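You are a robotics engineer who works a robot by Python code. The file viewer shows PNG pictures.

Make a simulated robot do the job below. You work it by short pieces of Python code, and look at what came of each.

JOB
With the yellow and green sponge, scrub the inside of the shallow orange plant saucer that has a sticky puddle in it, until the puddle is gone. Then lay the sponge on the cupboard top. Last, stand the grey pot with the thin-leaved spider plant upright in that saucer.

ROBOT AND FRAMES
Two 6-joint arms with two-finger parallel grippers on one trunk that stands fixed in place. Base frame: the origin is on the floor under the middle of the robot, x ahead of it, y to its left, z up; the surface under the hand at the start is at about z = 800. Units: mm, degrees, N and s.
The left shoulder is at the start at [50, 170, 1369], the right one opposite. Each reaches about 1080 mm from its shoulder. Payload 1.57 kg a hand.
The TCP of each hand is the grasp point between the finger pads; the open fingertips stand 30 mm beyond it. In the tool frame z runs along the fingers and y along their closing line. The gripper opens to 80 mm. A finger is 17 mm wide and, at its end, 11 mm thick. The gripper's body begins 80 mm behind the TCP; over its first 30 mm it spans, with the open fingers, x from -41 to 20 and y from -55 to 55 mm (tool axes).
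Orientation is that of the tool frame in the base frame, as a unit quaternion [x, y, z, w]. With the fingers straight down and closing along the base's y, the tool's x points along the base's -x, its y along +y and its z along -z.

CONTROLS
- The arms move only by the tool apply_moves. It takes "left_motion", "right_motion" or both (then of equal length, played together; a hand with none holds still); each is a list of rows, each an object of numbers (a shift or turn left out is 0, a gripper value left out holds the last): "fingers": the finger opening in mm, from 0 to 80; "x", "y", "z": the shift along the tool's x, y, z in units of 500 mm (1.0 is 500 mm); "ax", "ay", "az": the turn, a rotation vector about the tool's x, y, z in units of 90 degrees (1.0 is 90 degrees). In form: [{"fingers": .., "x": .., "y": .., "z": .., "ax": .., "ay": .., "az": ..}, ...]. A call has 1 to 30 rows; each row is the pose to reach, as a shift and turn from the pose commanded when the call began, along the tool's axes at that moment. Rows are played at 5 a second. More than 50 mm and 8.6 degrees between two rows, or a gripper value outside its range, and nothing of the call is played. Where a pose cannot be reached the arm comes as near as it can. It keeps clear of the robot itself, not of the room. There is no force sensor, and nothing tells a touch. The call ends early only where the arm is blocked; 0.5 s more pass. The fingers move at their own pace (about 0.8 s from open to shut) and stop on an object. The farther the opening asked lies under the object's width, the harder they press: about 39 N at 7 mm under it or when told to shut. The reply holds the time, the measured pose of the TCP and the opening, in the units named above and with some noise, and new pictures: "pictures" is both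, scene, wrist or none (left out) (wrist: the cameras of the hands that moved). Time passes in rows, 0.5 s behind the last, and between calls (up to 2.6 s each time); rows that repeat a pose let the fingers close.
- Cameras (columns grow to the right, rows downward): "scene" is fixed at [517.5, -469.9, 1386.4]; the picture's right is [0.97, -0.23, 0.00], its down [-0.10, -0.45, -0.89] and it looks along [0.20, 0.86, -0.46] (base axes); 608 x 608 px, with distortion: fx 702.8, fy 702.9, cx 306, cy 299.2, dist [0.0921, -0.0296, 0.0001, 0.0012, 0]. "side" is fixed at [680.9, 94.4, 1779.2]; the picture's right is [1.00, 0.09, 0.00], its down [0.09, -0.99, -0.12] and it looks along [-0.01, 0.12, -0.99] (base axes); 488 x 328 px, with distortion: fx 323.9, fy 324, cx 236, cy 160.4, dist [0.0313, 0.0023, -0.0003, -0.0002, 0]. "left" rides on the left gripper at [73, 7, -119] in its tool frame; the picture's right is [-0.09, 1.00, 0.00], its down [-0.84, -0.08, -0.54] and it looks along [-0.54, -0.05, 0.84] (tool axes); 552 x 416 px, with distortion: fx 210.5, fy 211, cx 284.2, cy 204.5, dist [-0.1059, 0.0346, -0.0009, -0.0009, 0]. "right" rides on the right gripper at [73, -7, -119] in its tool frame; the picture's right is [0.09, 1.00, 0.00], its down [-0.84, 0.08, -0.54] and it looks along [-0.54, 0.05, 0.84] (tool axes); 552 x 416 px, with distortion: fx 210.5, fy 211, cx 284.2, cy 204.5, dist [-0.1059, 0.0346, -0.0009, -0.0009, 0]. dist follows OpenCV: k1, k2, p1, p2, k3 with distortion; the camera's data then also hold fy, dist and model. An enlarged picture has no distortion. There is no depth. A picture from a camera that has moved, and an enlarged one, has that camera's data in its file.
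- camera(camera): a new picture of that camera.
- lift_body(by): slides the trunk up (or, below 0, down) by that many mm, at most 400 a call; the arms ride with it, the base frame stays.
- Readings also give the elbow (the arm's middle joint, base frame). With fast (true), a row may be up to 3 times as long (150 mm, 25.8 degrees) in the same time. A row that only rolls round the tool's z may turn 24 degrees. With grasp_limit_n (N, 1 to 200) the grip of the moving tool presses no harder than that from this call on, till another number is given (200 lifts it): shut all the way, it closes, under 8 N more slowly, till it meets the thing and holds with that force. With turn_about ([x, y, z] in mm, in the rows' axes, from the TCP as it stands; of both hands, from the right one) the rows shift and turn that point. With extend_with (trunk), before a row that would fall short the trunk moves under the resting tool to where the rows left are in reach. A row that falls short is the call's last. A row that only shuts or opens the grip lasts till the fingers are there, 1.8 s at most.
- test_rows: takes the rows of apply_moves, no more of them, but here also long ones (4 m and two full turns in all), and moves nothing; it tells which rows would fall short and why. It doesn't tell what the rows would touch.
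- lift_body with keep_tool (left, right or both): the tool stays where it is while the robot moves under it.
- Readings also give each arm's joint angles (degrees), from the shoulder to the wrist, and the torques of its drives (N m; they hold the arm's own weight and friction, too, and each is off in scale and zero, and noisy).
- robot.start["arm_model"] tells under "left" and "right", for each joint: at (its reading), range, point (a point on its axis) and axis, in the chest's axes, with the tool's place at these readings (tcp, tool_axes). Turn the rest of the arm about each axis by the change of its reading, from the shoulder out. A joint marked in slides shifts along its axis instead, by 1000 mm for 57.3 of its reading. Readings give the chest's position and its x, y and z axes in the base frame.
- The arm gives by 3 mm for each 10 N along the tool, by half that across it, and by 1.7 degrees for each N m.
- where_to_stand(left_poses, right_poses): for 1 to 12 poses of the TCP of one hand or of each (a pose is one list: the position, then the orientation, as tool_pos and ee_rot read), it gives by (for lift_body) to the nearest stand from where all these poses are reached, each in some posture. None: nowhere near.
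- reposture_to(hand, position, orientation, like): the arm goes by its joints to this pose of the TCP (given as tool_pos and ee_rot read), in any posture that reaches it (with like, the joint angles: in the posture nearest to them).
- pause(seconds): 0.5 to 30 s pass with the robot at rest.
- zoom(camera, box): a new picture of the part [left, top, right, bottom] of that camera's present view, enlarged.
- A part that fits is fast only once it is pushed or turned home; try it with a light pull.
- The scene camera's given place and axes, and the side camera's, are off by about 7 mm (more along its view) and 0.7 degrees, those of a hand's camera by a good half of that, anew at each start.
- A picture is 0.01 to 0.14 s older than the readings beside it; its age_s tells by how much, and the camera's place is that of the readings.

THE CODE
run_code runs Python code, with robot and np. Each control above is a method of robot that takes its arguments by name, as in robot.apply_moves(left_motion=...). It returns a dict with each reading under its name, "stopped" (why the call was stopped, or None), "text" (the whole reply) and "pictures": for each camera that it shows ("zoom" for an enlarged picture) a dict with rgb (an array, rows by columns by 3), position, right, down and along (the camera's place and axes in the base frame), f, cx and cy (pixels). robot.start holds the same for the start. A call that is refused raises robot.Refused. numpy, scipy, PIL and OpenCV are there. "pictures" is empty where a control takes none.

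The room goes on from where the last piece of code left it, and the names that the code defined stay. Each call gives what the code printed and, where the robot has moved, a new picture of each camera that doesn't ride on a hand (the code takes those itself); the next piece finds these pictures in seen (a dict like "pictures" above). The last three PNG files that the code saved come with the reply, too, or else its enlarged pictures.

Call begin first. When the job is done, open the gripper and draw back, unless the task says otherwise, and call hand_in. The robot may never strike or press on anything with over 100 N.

Request:
begin()

```text
The code runs in /workdir/runs/start0.
time: 0.0
left_tool_pos: [794.0, 169.9, 1146.9]
left_ee_rot: [0.0, 1.0, 0.0, 0.0]
left_grip_width: 80.2
left_joint angles: [0.0, 0.0, 8.9, 10.7, 0.0, -90.0, 0.0]
left_joint torques: [0.0, -0.02, -0.06, -0.41, 0.01, -0.03, -0.01]
left_elbow: [691.2, 170.3, 1367.2]
right_tool_pos: [781.8, -59.4, 1146.5]
right_ee_rot: [0.0, 1.0, 0.0, -0.001]
right_grip_width: 80.0
right_joint angles: [-8.6, 0.0, 8.6, 10.8, 0.0, -90.0, 8.6]
right_joint torques: [0.25, 0.09, -0.44, -0.04, 0.01, 0.0, -0.02]
right_elbow: [683.0, -74.4, 1371.4]
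trunk travel left (down, up): [-874.0, 96.0]
chest position: [3.1, -0.8, 1367.3]
chest axes: [[1.0, 0.0, -0.0018], [0.0, 1.0, -0.0002], [0.0018, 0.0002, 1.0]]
at 0 s; pictures: scene, side
```

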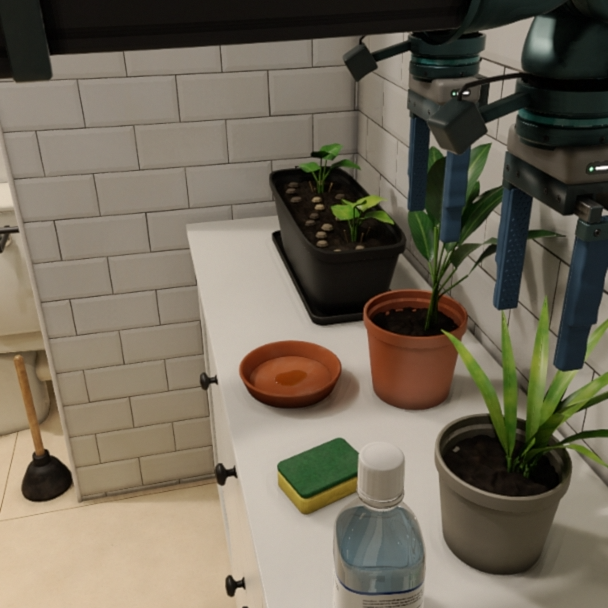

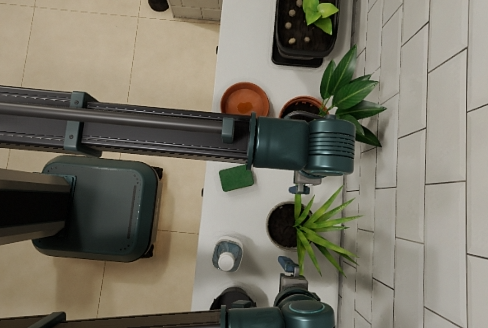

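```python
import json
print(robot.start.keys())
print(json.dumps(robot.start["arm_model"],indent=0,default=str)[:4000].replace('\n',' '))
from PIL import Image
for c in ['left','right']:
    r=robot.camera(camera=c)
    p=r['pictures'][c]
    print({k:v for k,v in p.items() if k!='rgb'})
    Image.fromarray(p['rgb']).resize((1104,832),Image.LANCZOS).save(c+'.png')
print(r['text'])
print({k:{kk:vv for kk,vv in v.items() if kk!='rgb'} for k,v in robot.start['pictures'].items()})
```

```text
dict_keys(['stopped', 'text', 'time', 'left_tool_pos', 'left_ee_rot', 'left_grip_width', 'left_joint angles', 'left_joint torques', 'left_elbow', 'right_tool_pos', 'right_ee_rot', 'right_grip_width', 'right_joint angles', 'right_joint torques', 'right_elbow', 'trunk travel left (down, up)', 'chest position', 'chest axes', 'pictures', 'arm_model'])
{ "left": { "at": [ 0.0, 0.0, 8.9, 10.67, 0.0, -89.96, 0.0 ], "range": [ [ -107.0, 107.0 ], [ 0.0, 0.0 ], [ 0.0, 14.0 ], [ 0.0, 14.0 ], [ -164.0, 164.0 ], [ -115.0, 115.0 ], [ -172.0, 172.0 ] ], "point": [ [ 47.8, 169.8, -109.2 ], [ 47.6, 169.8, 0.8 ], [ 482.9, 169.8, 1.6 ], [ 689.1, 169.8, 2.0 ], [ 689.1, 169.8, 2.0 ], [ 789.1, 169.8, 2.1 ], [ 789.3, 169.8, -62.9 ] ], "axis": [ [ -0.0018, -0.0002, 1.0 ], [ 0.0, 0.0, 0.0 ], [ 1.0, 0.0, 0.0018 ], [ 1.0, 0.0, 0.0018 ], [ -1.0, 0.0, -0.0018 ], [ 0.0, -1.0, -0.0002 ], [ -0.0025, -0.0002, 1.0 ] ], "slides": [ false, false, true, true, false, false, false ], "tcp": [ 789.7, 169.8, -217.9 ], "tool_axes": [ [ -1.0, 0.0, -0.0025 ], [ 0.0, 1.0, 0.0002 ], [ 0.0025, 0.0002, -1.0 ] ] }, "right": { "at": [ -8.61, 0.01, 8.61, 10.77, -0.01, -89.96, 8.61 ], "range": [ [ -107.0, 107.0 ], [ 0.0, 0.0 ], [ 0.0, 14.0 ], [ 0.0, 14.0 ], [ -164.0, 164.0 ], [ -115.0, 115.0 ], [ -172.0, 172.0 ] ], "point": [ [ 47.8, -170.2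, -109.2 ], [ 47.6, -170.2, 0.8 ], [ 473.0, -105.8, 1.5 ], [ 678.6, -74.7, 1.9 ], [ 678.6, -74.7, 1.9 ], [ 777.5, -59.7, 2.1 ], [ 777.6, -59.7, -62.9 ] ], "axis": [ [ 0.0018, 0.0002, -1.0 ], [ 0.0, 0.0, 0.0 ], [ 0.9887, 0.1497, 0.0018 ], [ 0.9887, 0.1497, 0.0018 ], [ 0.9887, 0.1497, 0.0018 ], [ 0.1497, -0.9887, 0.0003 ], [ 0.0025, 0.0001, -1.0 ] ], "slides": [ false, false, true, true, false, false, false ], "tcp": [ 778.0, -59.7, -217.9 ], "tool_axes": [ [ -1.0, 0.0, -0.0025 ], [ 0.0, 1.0, 0.0001 ], [ 0.0025, 0.0001, -1.0 ] ] } }
{'position': array([ 720.5,  176.4, 1266.8]), 'right': array([ 0.0922,  0.9958, -0.0011]), 'down': array([ 0.8378, -0.0769,  0.5406]), 'along': array([ 0.5382, -0.0508, -0.8412]), 'f': 210.5, 'cx': 284.2, 'cy': 204.5, 'fy': 211.0, 'dist': array([-0.1059,  0.0346, -0.0009, -0.0009,  0.    ]), 'model': 'radial', 'age_s': 0.085}
{'position': array([ 709. ,  -66. , 1266.6]), 'right': array([-9.120e-02,  9.958e-01, -7.000e-04]), 'down': array([0.8371, 0.077 , 0.5416]), 'along': array([ 0.5394,  0.0489, -0.8407]), 'f': 210.5, 'cx': 284.2, 'cy': 204.5, 'fy': 211.0, 'dist': array([-0.1059,  0.0346, -0.0009, -0.0009,  0.    ]), 'model': 'radial', 'age_s': 0.091}
taken
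{'scene': {'position': array([ 517.5, -469.9, 1386.4]), 'right': array([ 0.9742, -0.2258,  0.    ]), 'down': array([-0.1039, -0.4483, -0.8878]), 'along': array([ 0.2004,  0.8649, -0.4602]), 'f': 702.8, 'cx': 306.0, 'cy': 299.2, 'fy': 702.9, 'dist': array([ 0.0921, -0.0296,  0.0001,  0.0012,  0.    ]), 'model': 'radial', 'age_s': 0.075}, 'right': {'position': array([ 709. ,  -66. , 1266.6]), 'right': array([-9.120e-02,  9.958e-01, -7.000e-04]), 'down': array([0.8371, 0.077 , 0.5416]), 'along': array([ 0.5394,  0.0489, -0.8407]), 'f': 210.5, 'cx': 284.2, 'cy': 204.5, 'fy': 211.0, 'dist': array([-0.1059,  0.0346, -0.0009, -0.0009,  0.    ]), 'model': 'radial', 'age_s': 0.091}, 'left': {'position': array([ 720.5,  176.4, 1266.8]), 'right': array([ 0.0922,  0.9958, -0.0011]), 'down': array([ 0.8378, -0.0769,  0.5406]), 'along': array([ 0.5382, -0.0508, -0.8412]), 'f': 210.5, 'cx': 284.2, 'cy': 204.5, 'fy': 211.0, 'dist': array([-0.1059,  0.0346, -0.0009, -0.0009,  0.    ]), 'model': 'radial', 'age_s': 0.085}, 'side': {'position': array([ 680.9,   94.4, 1779.2]), 'right': array([0.9958, 0.0913, 0.    ]), 'down': array([ 0.0907, -0.9886, -0.1199]), 'along': array([-0.011 ,  0.1194, -0.9928]), 'f': 323.9, 'cx': 236.0, 'cy': 160.4, 'fy': 324.0, 'dist': array([ 0.0313,  0.0023, -0.0003, -0.0002,  0.    ]), 'model': 'radial', 'age_s': 0.11}}
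at 0 s; pictures: left.png, right.png
```

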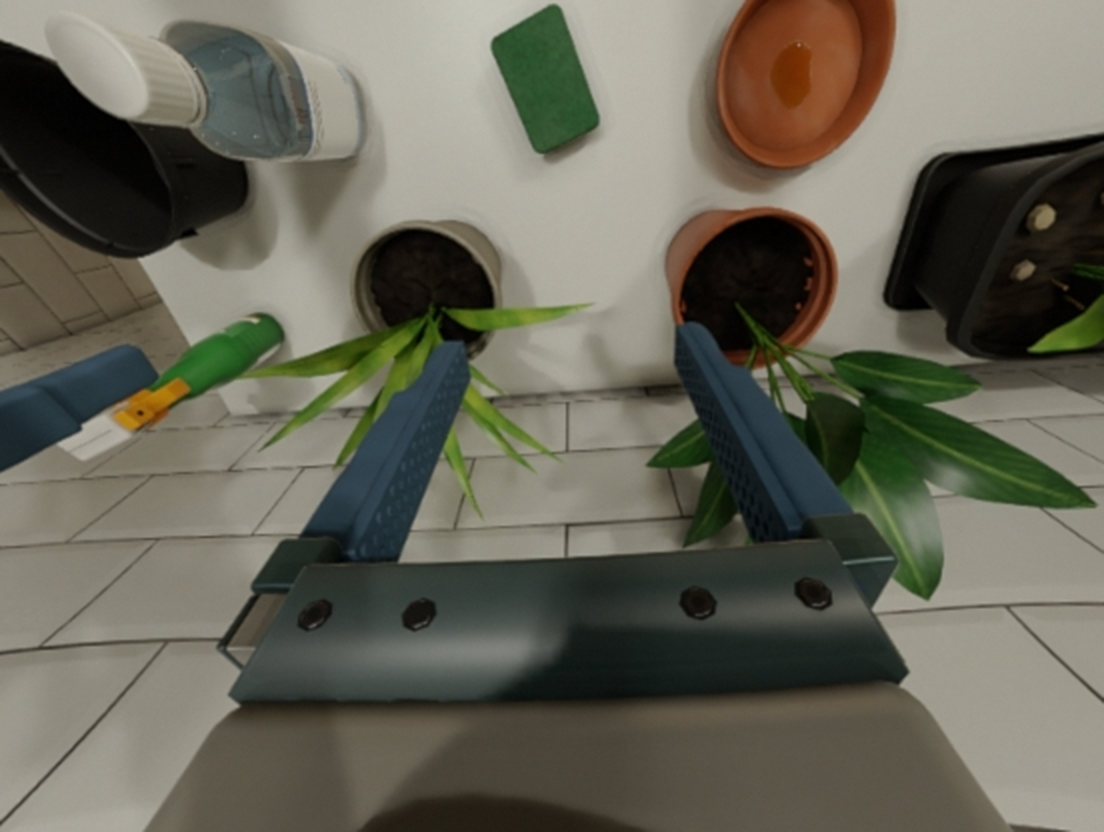

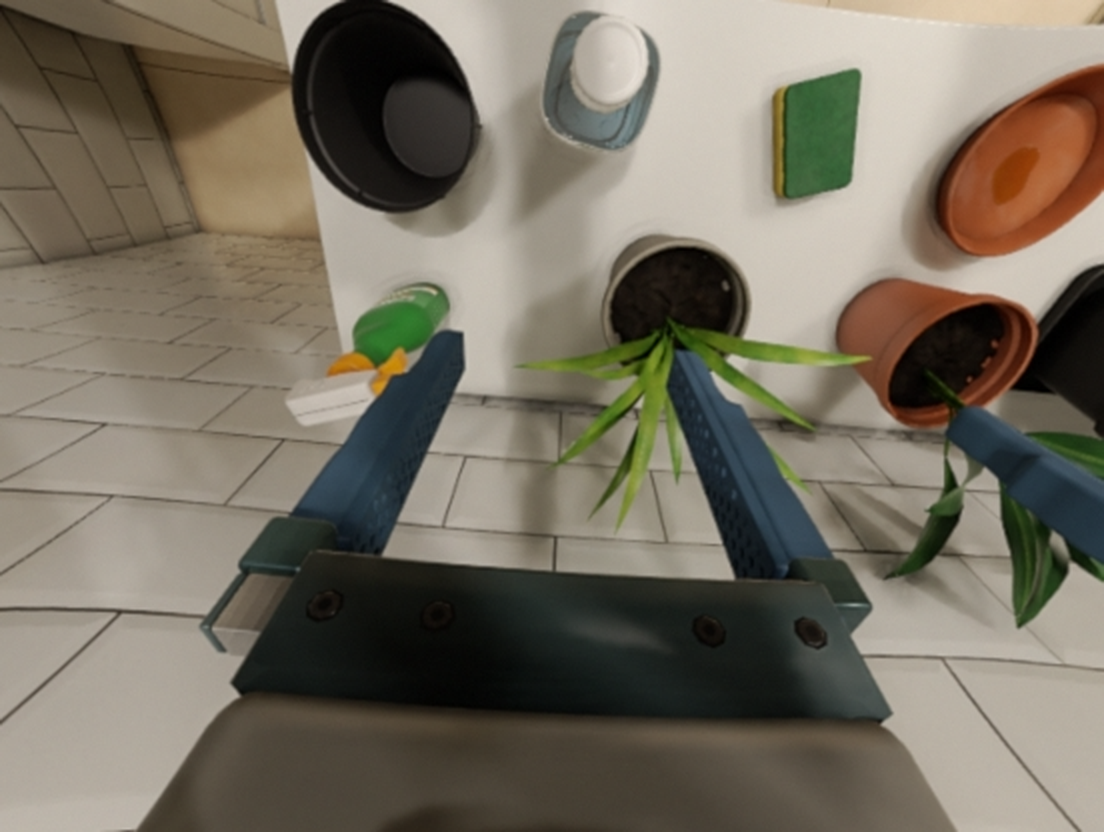

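```python
import cv2
from scipy.spatial.transform import Rotation as R
from PIL import Image, ImageDraw
def ray(p,u,v):
    K=np.array([[p['f'],0,p['cx']],[0,p.get('fy',p['f']),p['cy']],[0,0,1.]])
    d=np.array(p.get('dist',np.zeros(5)),float) if p.get('dist',None) is not None else np.zeros(5)
    xy=cv2.undistortPointsIter(np.array([[[u,v]]],float),K,d,None,None,(3,100,1e-9))[0,0]
    r=xy[0]*np.array(p['right'])+xy[1]*np.array(p['down'])+np.array(p['along'])
    return np.array(p['position'],float), r/np.linalg.norm(r)
def onz(p,u,v,z):
    o,r=ray(p,u,v); return o+r*(z-o[2])/r[2]
def proj(p,X):
    X=np.atleast_2d(np.array(X,float))-p['position']
    c=np.stack([X@p['right'],X@p['down'],X@p['along']],1)
    x=c[:,0]/c[:,2];y=c[:,1]/c[:,2]
    d=p.get('dist',None)
    if d is not None:
        k1,k2,p1,p2,k3=d; r2=x*x+y*y; f=1+k1*r2+k2*r2**2+k3*r2**3
        x,y=x*f+2*p1*x*y+p2*(r2+2*x*x), y*f+p1*(r2+2*y*y)+2*p2*x*y
    return np.stack([p['f']*x+p['cx'],p.get('fy',p['f'])*y+p['cy']],1)
def tri(obs):
    A=np.zeros((3,3));b=np.zeros(3);rs=[]
    for p,u,v in obs:
        o,r=ray(p,u,v);M=np.eye(3)-np.outer(r,r);A+=M;b+=M@o;rs.append((o,M))
    X=np.linalg.solve(A,b)
    return X,[round(float(np.linalg.norm(M@(X-o))),1) for o,M in rs]
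def cam(c): return robot.camera(camera=c)['pictures'][c]
def zoom(c,box,name=None):
    p=robot.zoom(camera=c,box=box)['pictures']['zoom']
    if name: Image.fromarray(p['rgb']).save(name)
    return p
def save(p,name,s=2):
    im=Image.fromarray(p['rgb']); im.resize((int(im.width*s),int(im.height*s)),Image.LANCZOS).save(name)
P0=robot.start['pictures']
z1=zoom('scene',[220,310,380,470],'z1.png')
z2=zoom('scene',[400,340,608,590],'z2.png')
z3=zoom('scene',[250,400,390,540],'z3.png')
for z in (z1,z2,z3): print(z['rgb'].shape,{k:v for k,v in z.items() if k!='rgb'})
```

```text
(608, 608, 3) {'position': array([ 517.5, -469.9, 1386.4]), 'right': array([ 0.9742, -0.2258,  0.    ]), 'down': array([-0.1039, -0.4483, -0.8878]), 'along': array([ 0.2004,  0.8649, -0.4602]), 'f': 2674.6, 'cx': 326.8, 'cy': -39.9, 'age_s': 0.075}
(608, 608, 3) {'position': array([ 517.5, -469.9, 1386.4]), 'right': array([ 0.9742, -0.2258,  0.    ]), 'down': array([-0.1039, -0.4483, -0.8878]), 'along': array([ 0.2004,  0.8649, -0.4602]), 'f': 1737.7, 'cx': -144.9, 'cy': -99.4, 'age_s': 0.075}
(608, 608, 3) {'position': array([ 517.5, -469.9, 1386.4]), 'right': array([ 0.9742, -0.2258,  0.    ]), 'down': array([-0.1039, -0.4483, -0.8878]), 'along': array([ 0.2004,  0.8649, -0.4602]), 'f': 3061.4, 'cx': 243.5, 'cy': -433.8, 'age_s': 0.075}
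at 0 s; pictures: z1.png, z2.png, z3.png
```

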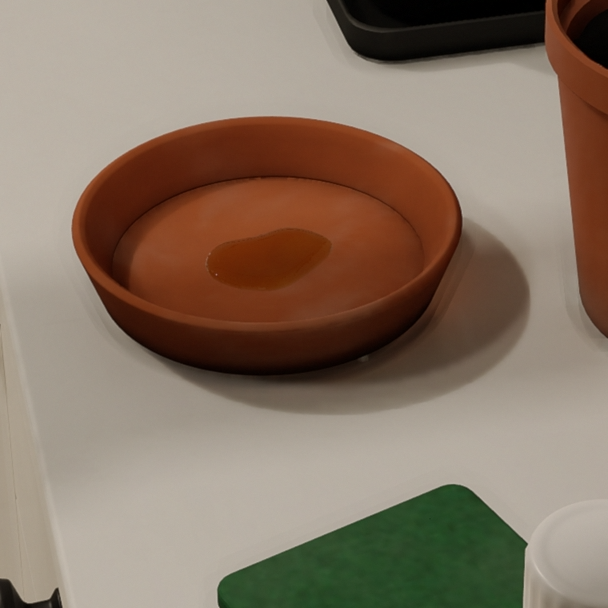

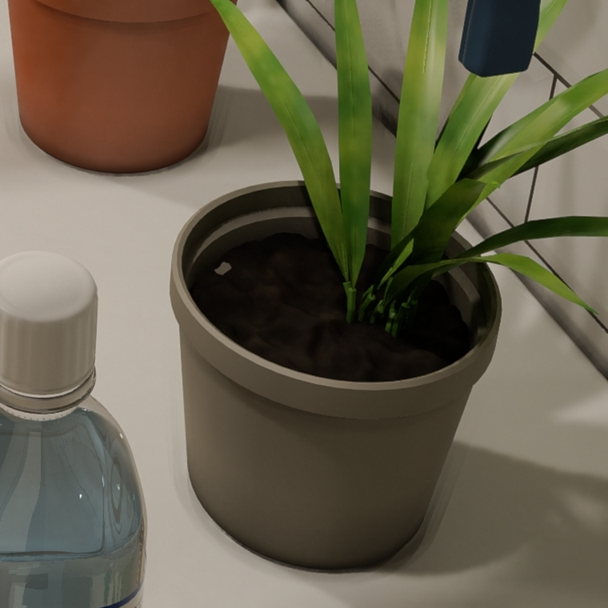

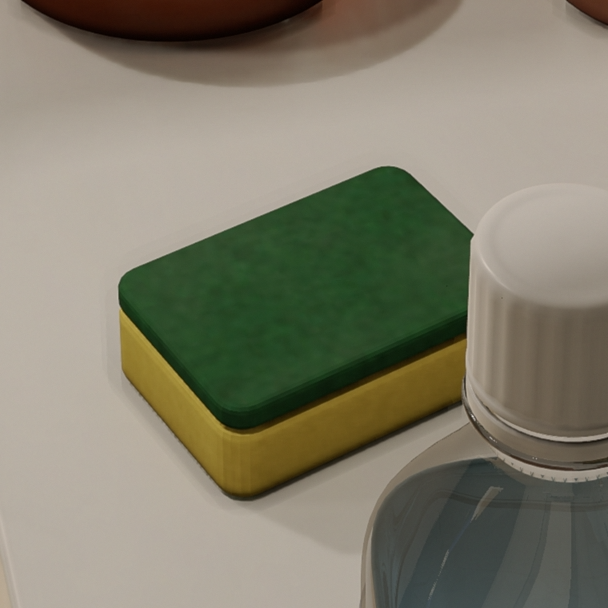

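```python
zl=zoom('left',[220,0,460,120],'zl.png')
zr=zoom('right',[360,10,552,140],'zr.png')
zs=zoom('side',[190,60,370,290],'zs.png')
for z in (zl,zr,zs): print(z['rgb'].shape,{k:v for k,v in z.items() if k!='rgb'})
```

```text
(417, 552, 3) {'position': array([ 720.5,  176.4, 1266.8]), 'right': array([ 0.0922,  0.9958, -0.0011]), 'down': array([ 0.8378, -0.0769,  0.5406]), 'along': array([ 0.5382, -0.0508, -0.8412]), 'f': 445.9, 'cx': 146.3, 'cy': 493.6, 'age_s': 0.085}
(417, 552, 3) {'position': array([ 709. ,  -66. , 1266.6]), 'right': array([-9.120e-02,  9.958e-01, -7.000e-04]), 'down': array([0.8371, 0.077 , 0.5416]), 'along': array([ 0.5394,  0.0489, -0.8407]), 'f': 547.3, 'cx': -202.0, 'cy': 567.4, 'age_s': 0.091}
(327, 488, 3) {'position': array([ 680.9,   94.4, 1779.2]), 'right': array([0.9958, 0.0913, 0.    ]), 'down': array([ 0.0907, -0.9886, -0.1199]), 'along': array([-0.011 ,  0.1194, -0.9928]), 'f': 463.4, 'cx': 181.5, 'cy': 142.9, 'age_s': 0.11}
at 0 s; pictures: zl.png, zr.png, zs.png
```

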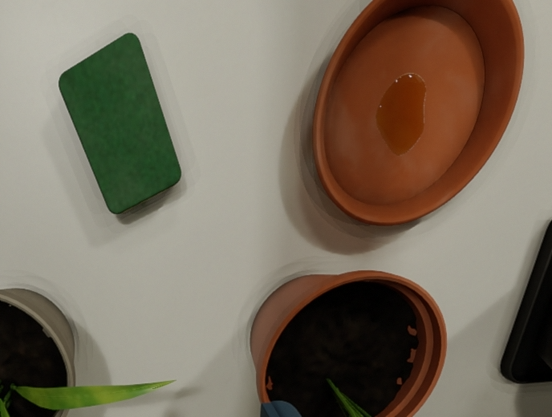

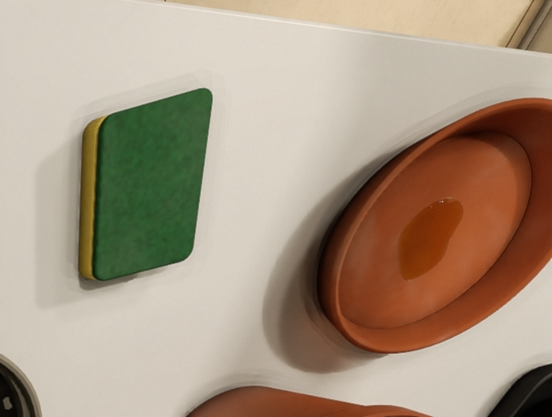

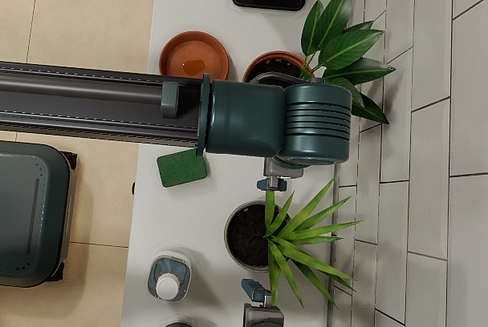

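```python
np.set_printoptions(precision=1,suppress=True)
print('puddle',tri([(z1,268,259),(zl,402,114),(zr,430,238)]))
print('puddle LR',tri([(zl,402,114),(zr,430,238)]))
# sponge corners (virtual sharp corners)
cs={'A(-x,-y)':[(z3,228,420),(zl,57,76),(zr,102,115)],
'B(-x,+y)':[(z3,112,282),(zl,135,30),(zr,213,85)],
'C(+x,+y)':[(z3,392,160),(zl,184,180),(zr,193,258)],
'D':[(zl,111,216),(zr,94,282)]}
for k,o in cs.items(): print(k,tri(o),tri(o[-2:]))
from scipy.optimize import least_squares
def fitcircle(obs,x0,fixz=None):
    def res(q):
        out=[]
        z=q[2] if fixz is None else fixz
        for p,pts in obs:
            for u,v in pts:
                X=onz(p,u,v,z); out.append(np.hypot(X[0]-q[0],X[1]-q[1])-q[3])
        return out
    s=least_squares(res,x0); return s.x, np.round(np.std(s.fun),2)
rimS=[(z1,[(72,228),(266,116),(462,220),(270,331),(140,146),(400,143),(120,298),(420,285)]),
      (zl,[(313,135),(385,224),(523,35),(345,35),(480,160),(330,195)]),
      (zr,[(324,290),(385,352),(530,98),(400,160),(490,305)])]
print('saucer rim',fitcircle(rimS,[690,330,830,65]))
floorS=[(z1,[(113,258),(266,177),(423,255),(160,202),(380,201)]),
      (zl,[(425,7),(485,70),(465,150),(385,205),(326,150),(360,40)]),
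      (zr,[(490,132),(532,175),(490,265),(385,328)])]
print('saucer floor',fitcircle(floorS,[690,330,805,55]))
```

```text
puddle (array([683.3, 378.3, 813. ]), [8.1, 5.7, 2.8])
puddle LR (array([680.2, 378.8, 816.4]), [1.9, 1.9])
A(-x,-y) (array([641.2, 116.1, 830.3]), [7.9, 6.9, 1.0]) (array([636.9, 118.1, 826.9]), [2.8, 2.8])
B(-x,+y) (array([622.4, 175.4, 831.5]), [8.1, 6.1, 2.0]) (array([618.5, 177.5, 831.1]), [2.1, 2.1])
C(+x,+y) (array([710.5, 205.9, 832.7]), [7.3, 5.5, 2.1]) (array([707.2, 207.3, 833.8]), [2.0, 2.0])
D (array([726.8, 146. , 831.8]), [2.9, 2.9]) (array([726.8, 146. , 831.8]), [2.9, 2.9])
saucer rim (array([684.3, 378.5, 828. ,  73.4]), np.float64(4.47))
saucer floor (array([683.6, 381.2, 808. ,  60.7]), np.float64(4.69))
at 0 s; pictures: none, as the robot has not moved
```

```python
from scipy.spatial.transform import Slerp
S={'last':robot.start}
CMD={h:(np.array(robot.start[h+'_tool_pos'],float),R.from_quat(robot.start[h+'_ee_rot'])) for h in ('left','right')}
DOWN=R.from_quat([0,1,0,0])
def ori(yaw=0,tilt=None):
    r=R.from_euler('z',yaw,degrees=True)*DOWN
    if tilt is not None: r=R.from_rotvec(np.radians(tilt))*r
    return r
def sync(r=None,hands=('left','right')):
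    r=r or S['last']
    for h in hands: CMD[h]=(np.array(r[h+'_tool_pos'],float),R.from_quat(r[h+'_ee_rot']))
def mkrow(h,p,q,f=None):
    p0,q0=CMD[h]
    d=q0.inv().apply(np.array(p,float)-p0)/500; a=np.degrees((q0.inv()*q).as_rotvec())/90
    row=dict(x=float(d[0]),y=float(d[1]),z=float(d[2]),ax=float(a[0]),ay=float(a[1]),az=float(a[2]))
    if f is not None: row['fingers']=float(f)
    return row
def line(p0,q0,p1,q1,step=30,astep=6,n=None):
    p0=np.array(p0,float);p1=np.array(p1,float)
    ang=np.degrees((q0.inv()*q1).magnitude())
    n=n or max(1,int(np.ceil(max(np.linalg.norm(p1-p0)/step,ang/astep))))
    sl=Slerp([0,1],R.concatenate([q0,q1]))
    return [(p0+(p1-p0)*t,sl(t)) for t in np.arange(1,n+1)/n]
def status(r=None):
    r=r or S['last']
    for h in ('left','right'):
        q=R.from_quat(r[h+'_ee_rot'])
        print(h,np.array(r[h+'_tool_pos']),'err',np.array(r[h+'_tool_pos'])-CMD[h][0],'rerr',np.degrees((q*CMD[h][1].inv()).as_rotvec()),'w',r[h+'_grip_width'],'J',r[h+'_joint angles'],'T',r[h+'_joint torques'])
    print('t',r['time'],'chest',r['chest position'],'stopped',r['stopped'])
def play(paths,fing=None,verbose=True,**kw):
    # paths: {hand:[(p,q),...]}
    fing=fing or {}
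    n=len(next(iter(paths.values())))
    for i in range(0,n,30):
        args={h+'_motion':[mkrow(h,p,q,fing.get(h)) for p,q in ps[i:i+30]] for h,ps in paths.items()}
        r=robot.apply_moves(**args,**kw); S['last']=r
        for h,ps in paths.items(): p,q=ps[i:i+30][-1]; CMD[h]=(np.array(p,float),q)
        if r['stopped']:
            print('STOPPED',r['text']); break
    if verbose: status(r)
    return r
def move(h,p=None,q=None,f=None,step=30,astep=6,hold=0,**kw):
    p0,q0=CMD[h]; p=p0 if p is None else p; q=q0 if q is None else q
    path=line(p0,q0,p,q,step,astep); path+= [path[-1]]*hold
    return play({h:path},{h:f},**kw)
def test(h,poses):
    r=robot.test_rows(**{h+'_motion':[mkrow(h,p,q) for p,q in poses]}); print(r['text']); return r
def lift(by,**kw):
    r=robot.lift_body(by=by,**kw); S['last']=r; sync(r); status(r); return r
test('right',[([480,-260,1146.5],ori(0))])
r=move('right',[480,-260,1146.5],ori(0),step=40)
print(r['text'])
r=move('left',[673,162,1146.9],ori(19))
LP=[]
p=cam('left');LP.append(p);save(p,'left.png')
```

```text
every row is in reach
left [ 794.   169.4 1147.2] err [ 0.  -0.5  0.3] rerr [0. 0. 0.] w 80.2 J [0.0, 0.0, 8.9, 10.7, 0.0, -90.0, 0.0] T [0.14, 0.01, -0.38, -0.43, 0.0, -0.03, -0.01]
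right [ 519.5 -232.9 1147.1] err [39.5 27.1  0.6] rerr [0.  0.1 0. ] w 80.0 J [7.6, 0.0, 1.1, 3.1, 0.0, -90.0, -7.6] T [-0.19, 0.09, -0.29, -0.29, 0.0, 0.04, -0.02]
t 2.9 chest [2.6, -1.1, 1367.3] stopped None
time: 2.9
left_tool_pos: [794.0, 169.4, 1147.2]
left_ee_rot: [0.0, 1.0, 0.0, 0.0]
left_grip_width: 80.2
left_joint angles: [0.0, 0.0, 8.9, 10.7, 0.0, -90.0, 0.0]
left_joint torques: [0.14, 0.01, -0.38, -0.43, 0.0, -0.03, -0.01]
left_elbow: [691.2, 170.3, 1367.2]
right_tool_pos: [519.5, -232.9, 1147.1]
right_ee_rot: [0.0, 1.0, 0.0, -0.001]
right_grip_width: 80.0
right_joint angles: [7.6, 0.0, 1.1, 3.1, 0.0, -90.0, -7.6]
right_joint torques: [-0.19, 0.09, -0.29, -0.29, 0.0, 0.04, -0.02]
right_elbow: [417.7, -216.3, 1366.9]
right hand out of reach, approached as far as the arm can: row 9 (row 9: the arm can't take that pose from this posture; short by 13.0 mm and 0.0 degrees)
right joints allow a turn about the tool's z of: [180.0, -160.0]
trunk travel left (down, up): [-874.0, 96.0]
chest position: [2.6, -1.1, 1367.3]
chest axes: [[1.0, 0.0, -0.0014], [0.0, 1.0, 0.0001], [0.0014, -0.0001, 1.0]]
left [ 673.7  161.5 1146.9] err [ 0.7 -0.5  0. ] rerr [0.1 0.  0.1] w 80.2 J [-0.8, 0.0, 5.5, 7.2, -0.1, -90.0, 19.9] T [-0.36, 0.04, 0.03, 0.01, 0.02, -0.12, -0.05]
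right [ 519.8 -232.8 1147.2] err [39.8 27.2  0.7] rerr [0.  0.1 0. ] w 80.0 J [7.6, 0.0, 1.1, 3.1, 0.0, -90.1, -7.6] T [-0.02, 0.09, -0.51, -0.45, 0.0, -0.01, -0.02]
t 4.5 chest [2.1, 0.0, 1368.0] stopped None
at 5 s; pictures: scene, side, left.png
```

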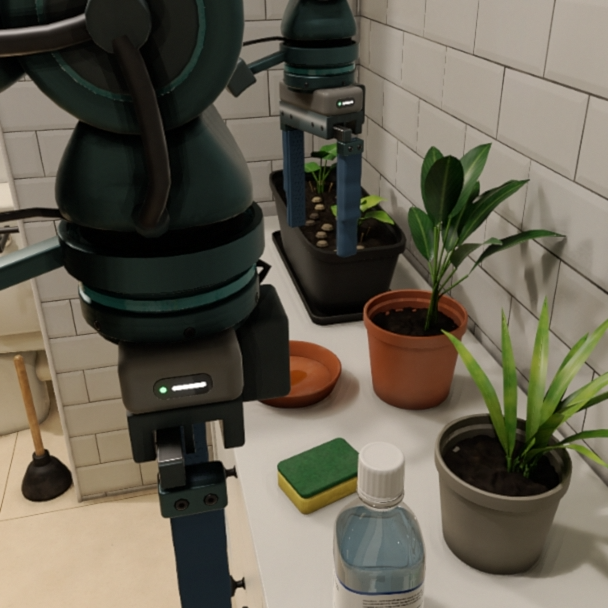

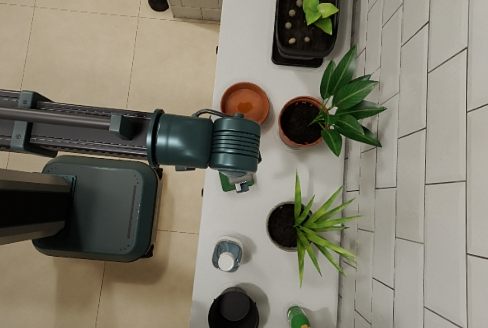

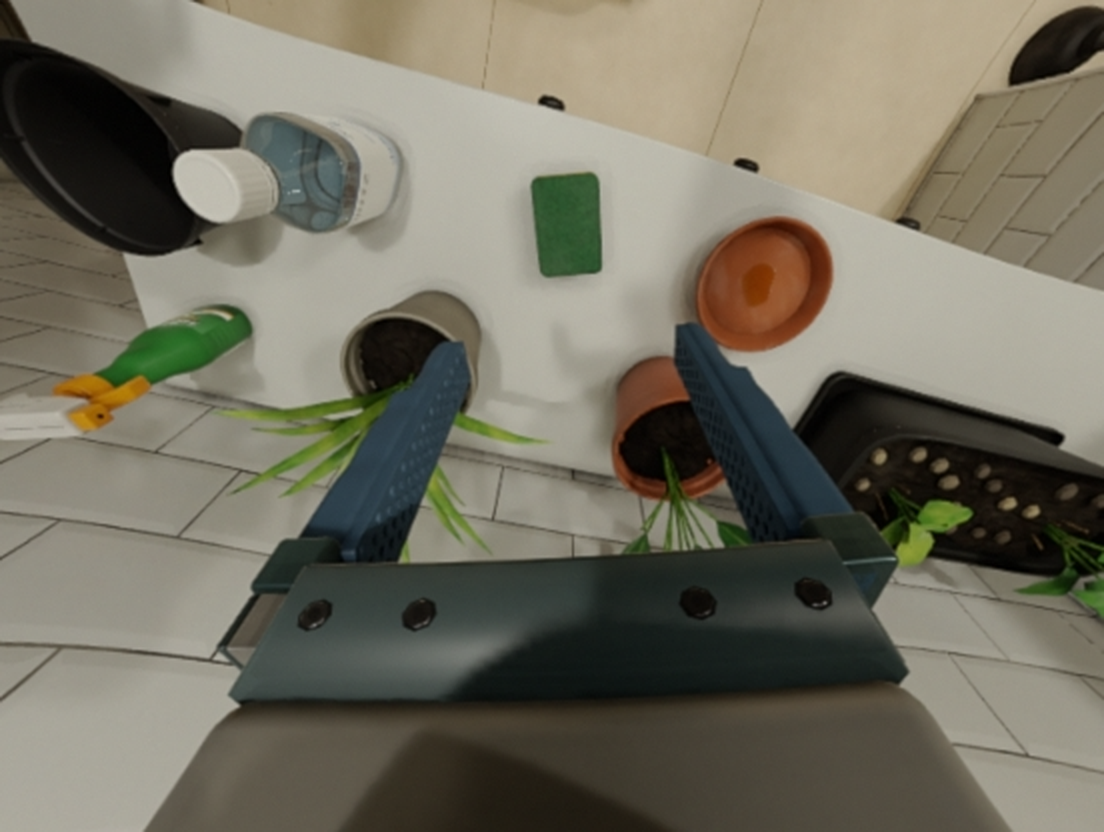

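```python
sync(hands=('right',))
_play=play
def play(paths,fing=None,verbose=True,**kw):
    fing=fing or {}
    n=len(next(iter(paths.values())))
    for i in range(0,n,30):
        args={h+'_motion':[mkrow(h,p,q,fing.get(h)) for p,q in ps[i:i+30]] for h,ps in paths.items()}
        r=robot.apply_moves(**args,**kw); S['last']=r
        for h,ps in paths.items(): p,q=ps[i:i+30][-1]; CMD[h]=(np.array(p,float),q)
        if r['stopped'] or 'out of reach' in r['text']:
            print('STOPPED/SHORT',r['text']); sync(r,tuple(paths)); S['bad']=True; raise RuntimeError('stopped')
    if verbose: status(r)
    return r
RP=[]
p=cam('right');RP.append(p);save(p,'right.png')
test('right',[([500,-300,1147],ori(0)),([470,-350,1147],ori(0))])
test('left',[([673,162,1100],ori(19)),([673,162,1050],ori(19)),([673,162,900],ori(19))])
```

```text
right hand would fall short: row 1 (row 1: the arm can't take that pose from this posture; short by 36.0 mm and 0.0 degrees; no clear posture reaches the last pose from here; with extend_with the robot looks for a place from which the rows are in reach)
left hand would fall short: row 1, 2, 3 (row 1: the arm can't take that pose from this posture; short by 45.0 mm and 0.0 degrees; no clear posture reaches the last pose from here; with extend_with the robot looks for a place from which the rows are in reach)
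at 5 s; pictures: scene, side, right.png
```

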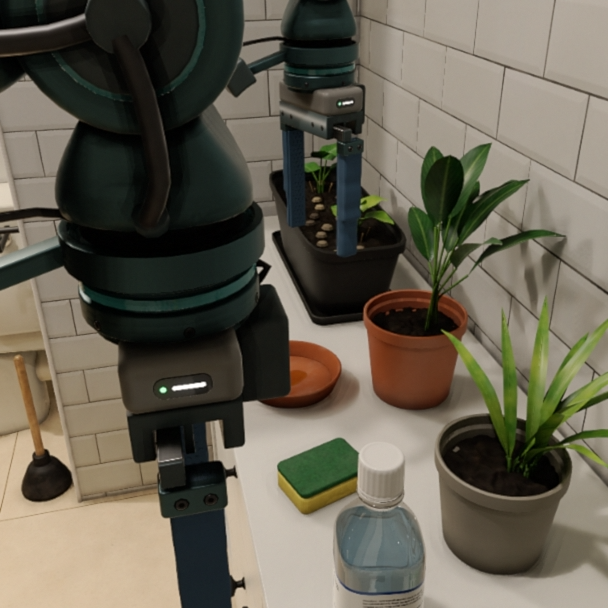

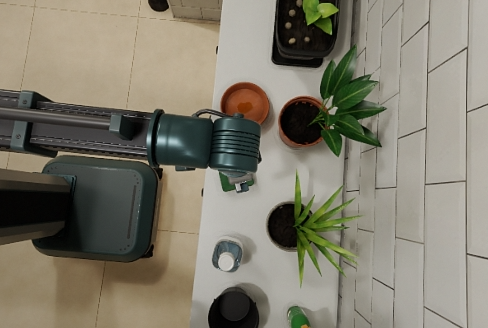

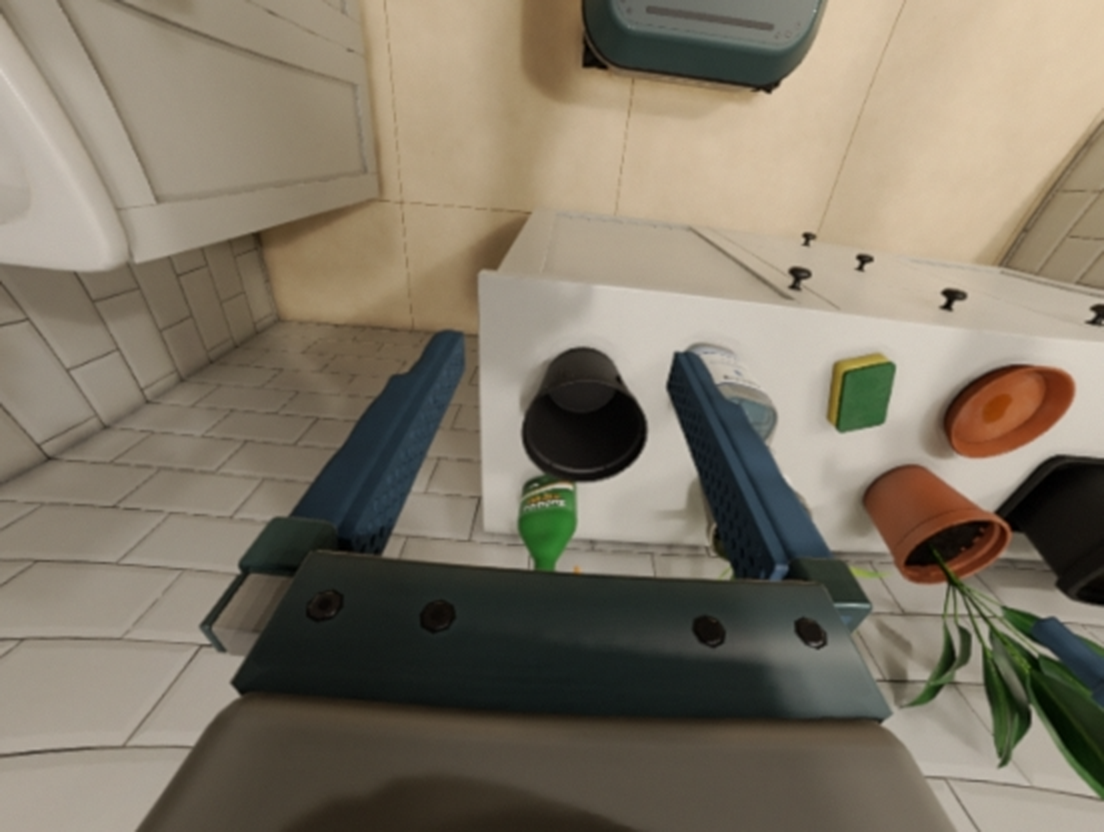

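```python
for pp in ([470,-200,1147],[455,-170,1147],[470,-100,1147],[520,-260,1147],[600,-300,1147],[700,-380,1147]):
    print(pp,end=' '); test('right',line(*CMD['right'],pp,ori(0)))
for pp in ([683,379,1147],[683,450,1147],[740,30,1147]):
    print(pp,end=' '); test('left',line(*CMD['left'],pp,ori(19)))
print(onz(RP[0],240,136,800),onz(RP[0],400,155,800),onz(RP[0],540,169,800))
```

```text
[470, -200, 1147] right hand would fall short: row 2 (row 2: joint 2 at its end (1 is at the shoulder); short by 20.0 mm and 0.0 degrees; no clear posture reaches the last pose from here; with extend_with the robot looks for a place from which the rows are in reach)
[455, -170, 1147] right hand would fall short: row 2, 4 (row 2: joint 2 at its end (1 is at the shoulder); short by 11.0 mm and 0.0 degrees; no clear posture reaches the last pose from here; with extend_with the robot looks for a place from which the rows are in reach)
[470, -100, 1147] right hand would fall short: row 2 (row 2: joint 2 at its end (1 is at the shoulder); short by 19.0 mm and 0.0 degrees; no clear posture reaches the last pose from here; with extend_with the robot looks for a place from which the rows are in reach)
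[520, -260, 1147] every row is in reach
[600, -300, 1147] right hand would fall short: row 2, 4 (row 2: the arm can't take that pose from this posture; short by 27.0 mm and 0.0 degrees; no clear posture reaches the last pose from here; with extend_with the robot looks for a place from which the rows are in reach)
[700, -380, 1147] right hand would fall short: row 2, 4, 8 (row 2: the arm can't take that pose from this posture; short by 30.0 mm and 0.0 degrees; no clear posture reaches the last pose from here; with extend_with the robot looks for a place from which the rows are in reach)
[683, 379, 1147] every row is in reach
[683, 450, 1147] every row is in reach
[740, 30, 1147] every row is in reach
[ 574.8 -325.   800. ] [580.7  49.1 800. ] [576.6 434.6 800. ]
at 5 s; pictures: scene, side
```

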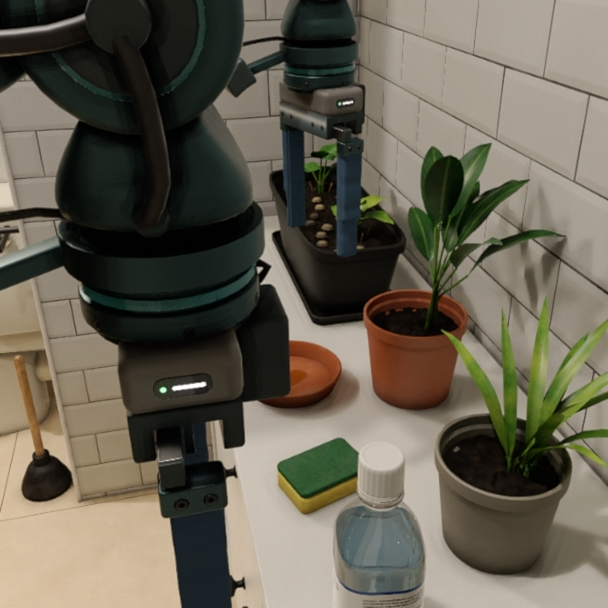

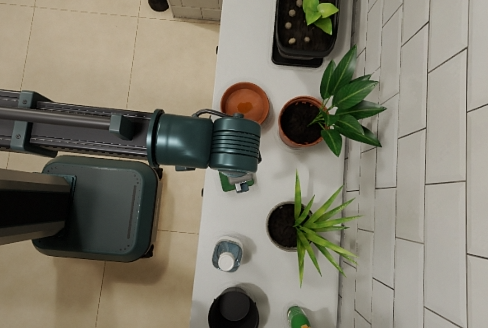

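```python
print(CMD['right'][0],CMD['right'][1].as_quat())
for dz in (0,-0.5,0.5,-1.5):
  for st in (8,20):
    pp=[470,-230,1147+dz]
    print(pp,st,end=' '); test('right',line(*CMD['right'],pp,ori(0),step=st))
```

```text
[ 519.8 -232.8 1147.2] [ 0.  1.  0. -0.]
[470, -230, 1147] 8 right hand would fall short: row 2 (row 2: the arm can't take that pose from this posture; short by 7.0 mm and 0.0 degrees; no clear posture reaches the last pose from here; with extend_with the robot looks for a place from which the rows are in reach)
[470, -230, 1147] 20 right hand would fall short: row 2 (row 2: joint 3 at its end (1 is at the shoulder); short by 9.0 mm and 0.0 degrees; no clear posture reaches the last pose from here; with extend_with the robot looks for a place from which the rows are in reach)
[470, -230, 1146.5] 8 every row is in reach
[470, -230, 1146.5] 20 every row is in reach
[470, -230, 1147.5] 8 right hand would fall short: row 2, 4, 7 (row 2: the arm can't take that pose from this posture; short by 8.0 mm and 0.0 degrees; no clear posture reaches the last pose from here; with extend_with the robot looks for a place from which the rows are in reach)
[470, -230, 1147.5] 20 right hand would fall short: row 2 (row 2: the arm can't take that pose from this posture; short by 17.0 mm and 0.0 degrees; no clear posture reaches the last pose from here; with extend_with the robot looks for a place from which the rows are in reach)
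[470, -230, 1145.5] 8 every row is in reach
[470, -230, 1145.5] 20 every row is in reach
at 5 s; pictures: scene, side
```

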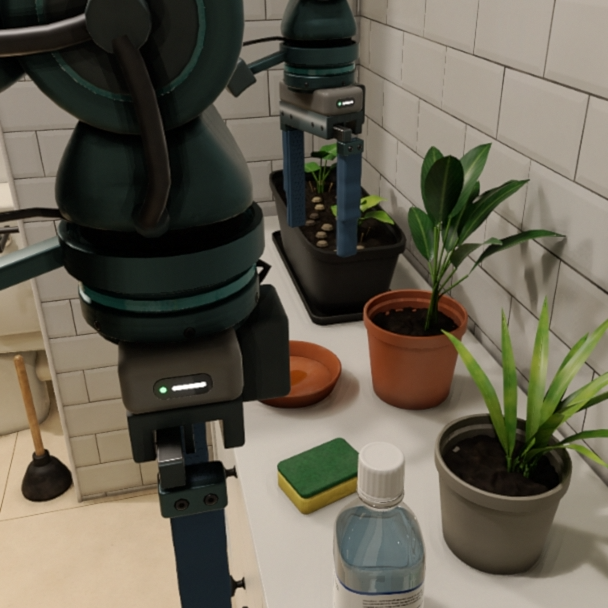

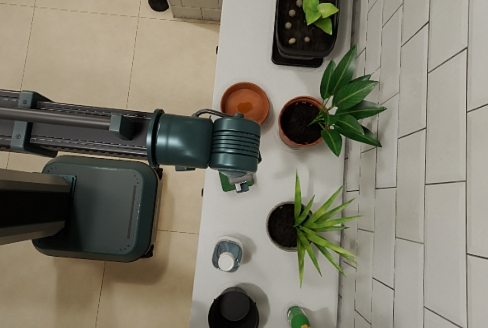

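```python
import time,datetime
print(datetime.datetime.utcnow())
def feasible(h,path):
    t=robot.test_rows(**{h+'_motion':[mkrow(h,p,q) for p,q in path]})['text']
    return t.startswith('every row'),t
def fixz(h,path):
    n=len(path); t0=None
    for dz in (0,-0.4,0.4,-0.8,0.8,-1.3,1.3,-2,2):
        for mode in (0,1):
            if dz==0 and mode: continue
            pp=[(np.array(p,float)+[0,0,dz*((i+1)/n if mode==0 else 1)],q) for i,(p,q) in enumerate(path)]
            ok,t=feasible(h,pp); t0=t0 or t
            if ok:
                if dz: print('dz',dz,mode)
                return pp
    raise RuntimeError('infeasible: '+t0)
def go(h,path,f=None,verbose=True,**kw):
    off=0
    for i in range(0,len(path),30):
        seg=[(np.array(p,float)+[0,0,off],q) for p,q in path[i:i+30]]
        seg2=fixz(h,seg); off+=seg2[-1][0][2]-seg[-1][0][2]
        r=play({h:seg2},{h:f},verbose=False,**kw)
    if verbose: status(r)
    return r
def mv(h,xy=None,q=None,f=None,step=25,astep=6,hold=0,**kw):
    p0,q0=CMD[h]; p=p0.copy()
    if xy is not None: p[:len(xy)]=xy
    q=q0 if q is None else q
    path=line(p0,q0,p,q,step,astep); path+=[path[-1]]*hold
    return go(h,path,f,**kw)
def lift(by,verbose=True,**kw):
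    z0={h:S['last'][h+'_tool_pos'][2] for h in CMD}
    r=robot.lift_body(by=by,**kw); S['last']=r
    for h in CMD:
        p,q=CMD[h]; CMD[h]=(np.array([p[0],p[1],p[2]+by]),q)
    if r['stopped']: print(r['text'])
    if verbose: status(r)
    return r
mv('right',[465,-230],ori(0))
r=lift(-170)
print(r['text'])
p=cam('left');LP.append(p);save(p,'left.png')
```

```text
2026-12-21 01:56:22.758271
dz -0.4 0
STOPPED/SHORT time: 5.5
left_tool_pos: [673.5, 161.4, 1147.0]
left_ee_rot: [-0.165, 0.986, 0.001, 0.0]
left_grip_width: 80.2
left_joint angles: [-0.8, 0.0, 5.5, 7.2, 0.0, -90.0, 19.8]
left_joint torques: [0.06, 0.03, 0.12, -0.03, 0.01, -0.04, -0.01]
left_elbow: [572.1, 161.8, 1369.3]
right_tool_pos: [483.1, -230.2, 1147.6]
right_ee_rot: [0.0, 1.0, 0.0, -0.001]
right_grip_width: 80.0
right_joint angles: [7.8, 0.0, 0.1, 1.9, 0.0, -90.0, -7.8]
right_joint torques: [-0.13, 0.09, -0.09, -0.04, -0.01, -0.1, -0.01]
right_elbow: [384.3, -218.1, 1369.1]
right hand out of reach, approached as far as the arm can: row 3 (row 3: joint 2 at its end (1 is at the shoulder); short by 20.0 mm and 0.0 degrees)
right joints allow a turn about the tool's z of: [180.0, -160.0]
trunk travel left (down, up): [-874.0, 96.0]
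chest position: [2.0, 0.0, 1368.0]
chest axes: [[1.0, 0.0, -0.0012], [0.0, 1.0, 0.0001], [0.0012, -0.0001, 1.0]]
Traceback (most recent call last):
  File "code9", line 40, in <module>
    mv('right',[465,-230],ori(0))
    ~~^^^^^^^^^^^^^^^^^^^^^^^^^^^
  File "code9", line 31, in mv
    return go(h,path,f,**kw)
  File "code9", line 23, in go
    r=play({h:seg2},{h:f},verbose=False,**kw)
  File "code6", line 12, in play
    print('STOPPED/SHORT',r['text']); sync(r,tuple(paths)); S['bad']=True; raise RuntimeError('stopped')
                                                                           ^^^^^^^^^^^^^^^^^^^^^^^^^^^^^
RuntimeError: stopped
at 5 s; pictures: scene, side
```

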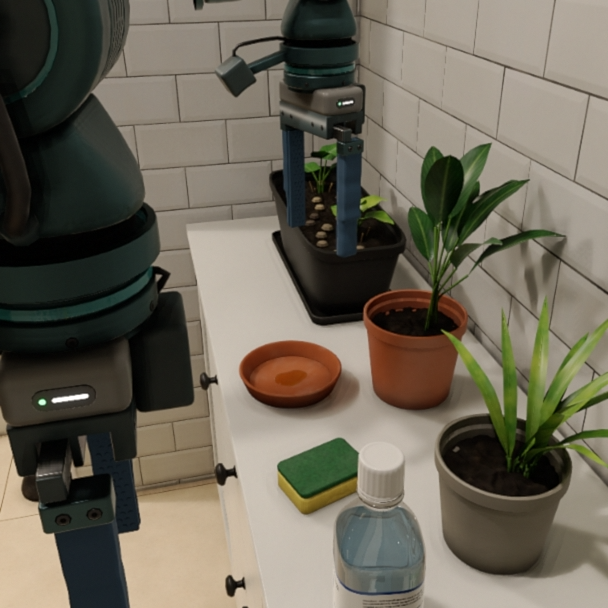

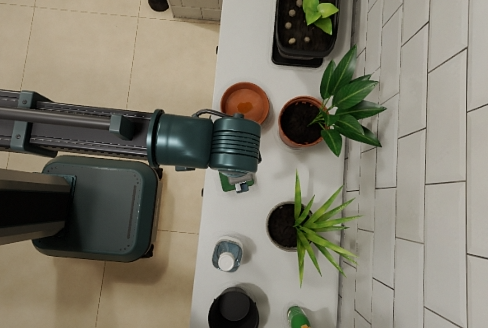

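```python
r=lift(-170)
print(r['text'])
p=cam('left');LP.append(p);save(p,'left.png')
p=cam('right');RP.append(p);save(p,'right.png')
```

```text
left [671.3 161.6 977.1] err [-1.7 -0.4  0.2] rerr [0.1 0.  0. ] w 80.2 J [-0.8, 0.0, 5.5, 7.2, 0.0, -90.0, 19.8] T [-0.18, 0.0, 0.3, 0.19, 0.0, -0.05, -0.01]
right [ 483.8 -229.1  978. ] err [0.7 1.1 0.4] rerr [0. 0. 0.] w 80.0 J [7.8, 0.0, 0.1, 2.0, 0.0, -90.1, -7.8] T [0.24, 0.09, 0.13, 0.15, 0.0, -0.03, -0.02]
t 7.9 chest [1.6, -1.2, 1198.7] stopped None
time: 7.9
left_tool_pos: [671.3, 161.6, 977.1]
left_ee_rot: [-0.165, 0.986, 0.001, 0.0]
left_grip_width: 80.2
left_joint angles: [-0.8, 0.0, 5.5, 7.2, 0.0, -90.0, 19.8]
left_joint torques: [-0.18, 0.0, 0.3, 0.19, 0.0, -0.05, -0.01]
left_elbow: [573.6, 165.1, 1198.9]
right_tool_pos: [483.8, -229.1, 978.0]
right_ee_rot: [0.0, 1.0, 0.0, -0.001]
right_grip_width: 80.0
right_joint angles: [7.8, 0.0, 0.1, 2.0, 0.0, -90.1, -7.8]
right_joint torques: [0.24, 0.09, 0.13, 0.15, 0.0, -0.03, -0.02]
right_elbow: [386.0, -215.7, 1198.9]
trunk travel left (down, up): [-704.0, 266.0]
chest position: [1.6, -1.2, 1198.7]
chest axes: [[1.0, 0.0, -0.001], [0.0, 1.0, 0.0001], [0.001, -0.0001, 1.0]]
at 8 s; pictures: scene, side, left.png, right.png
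```

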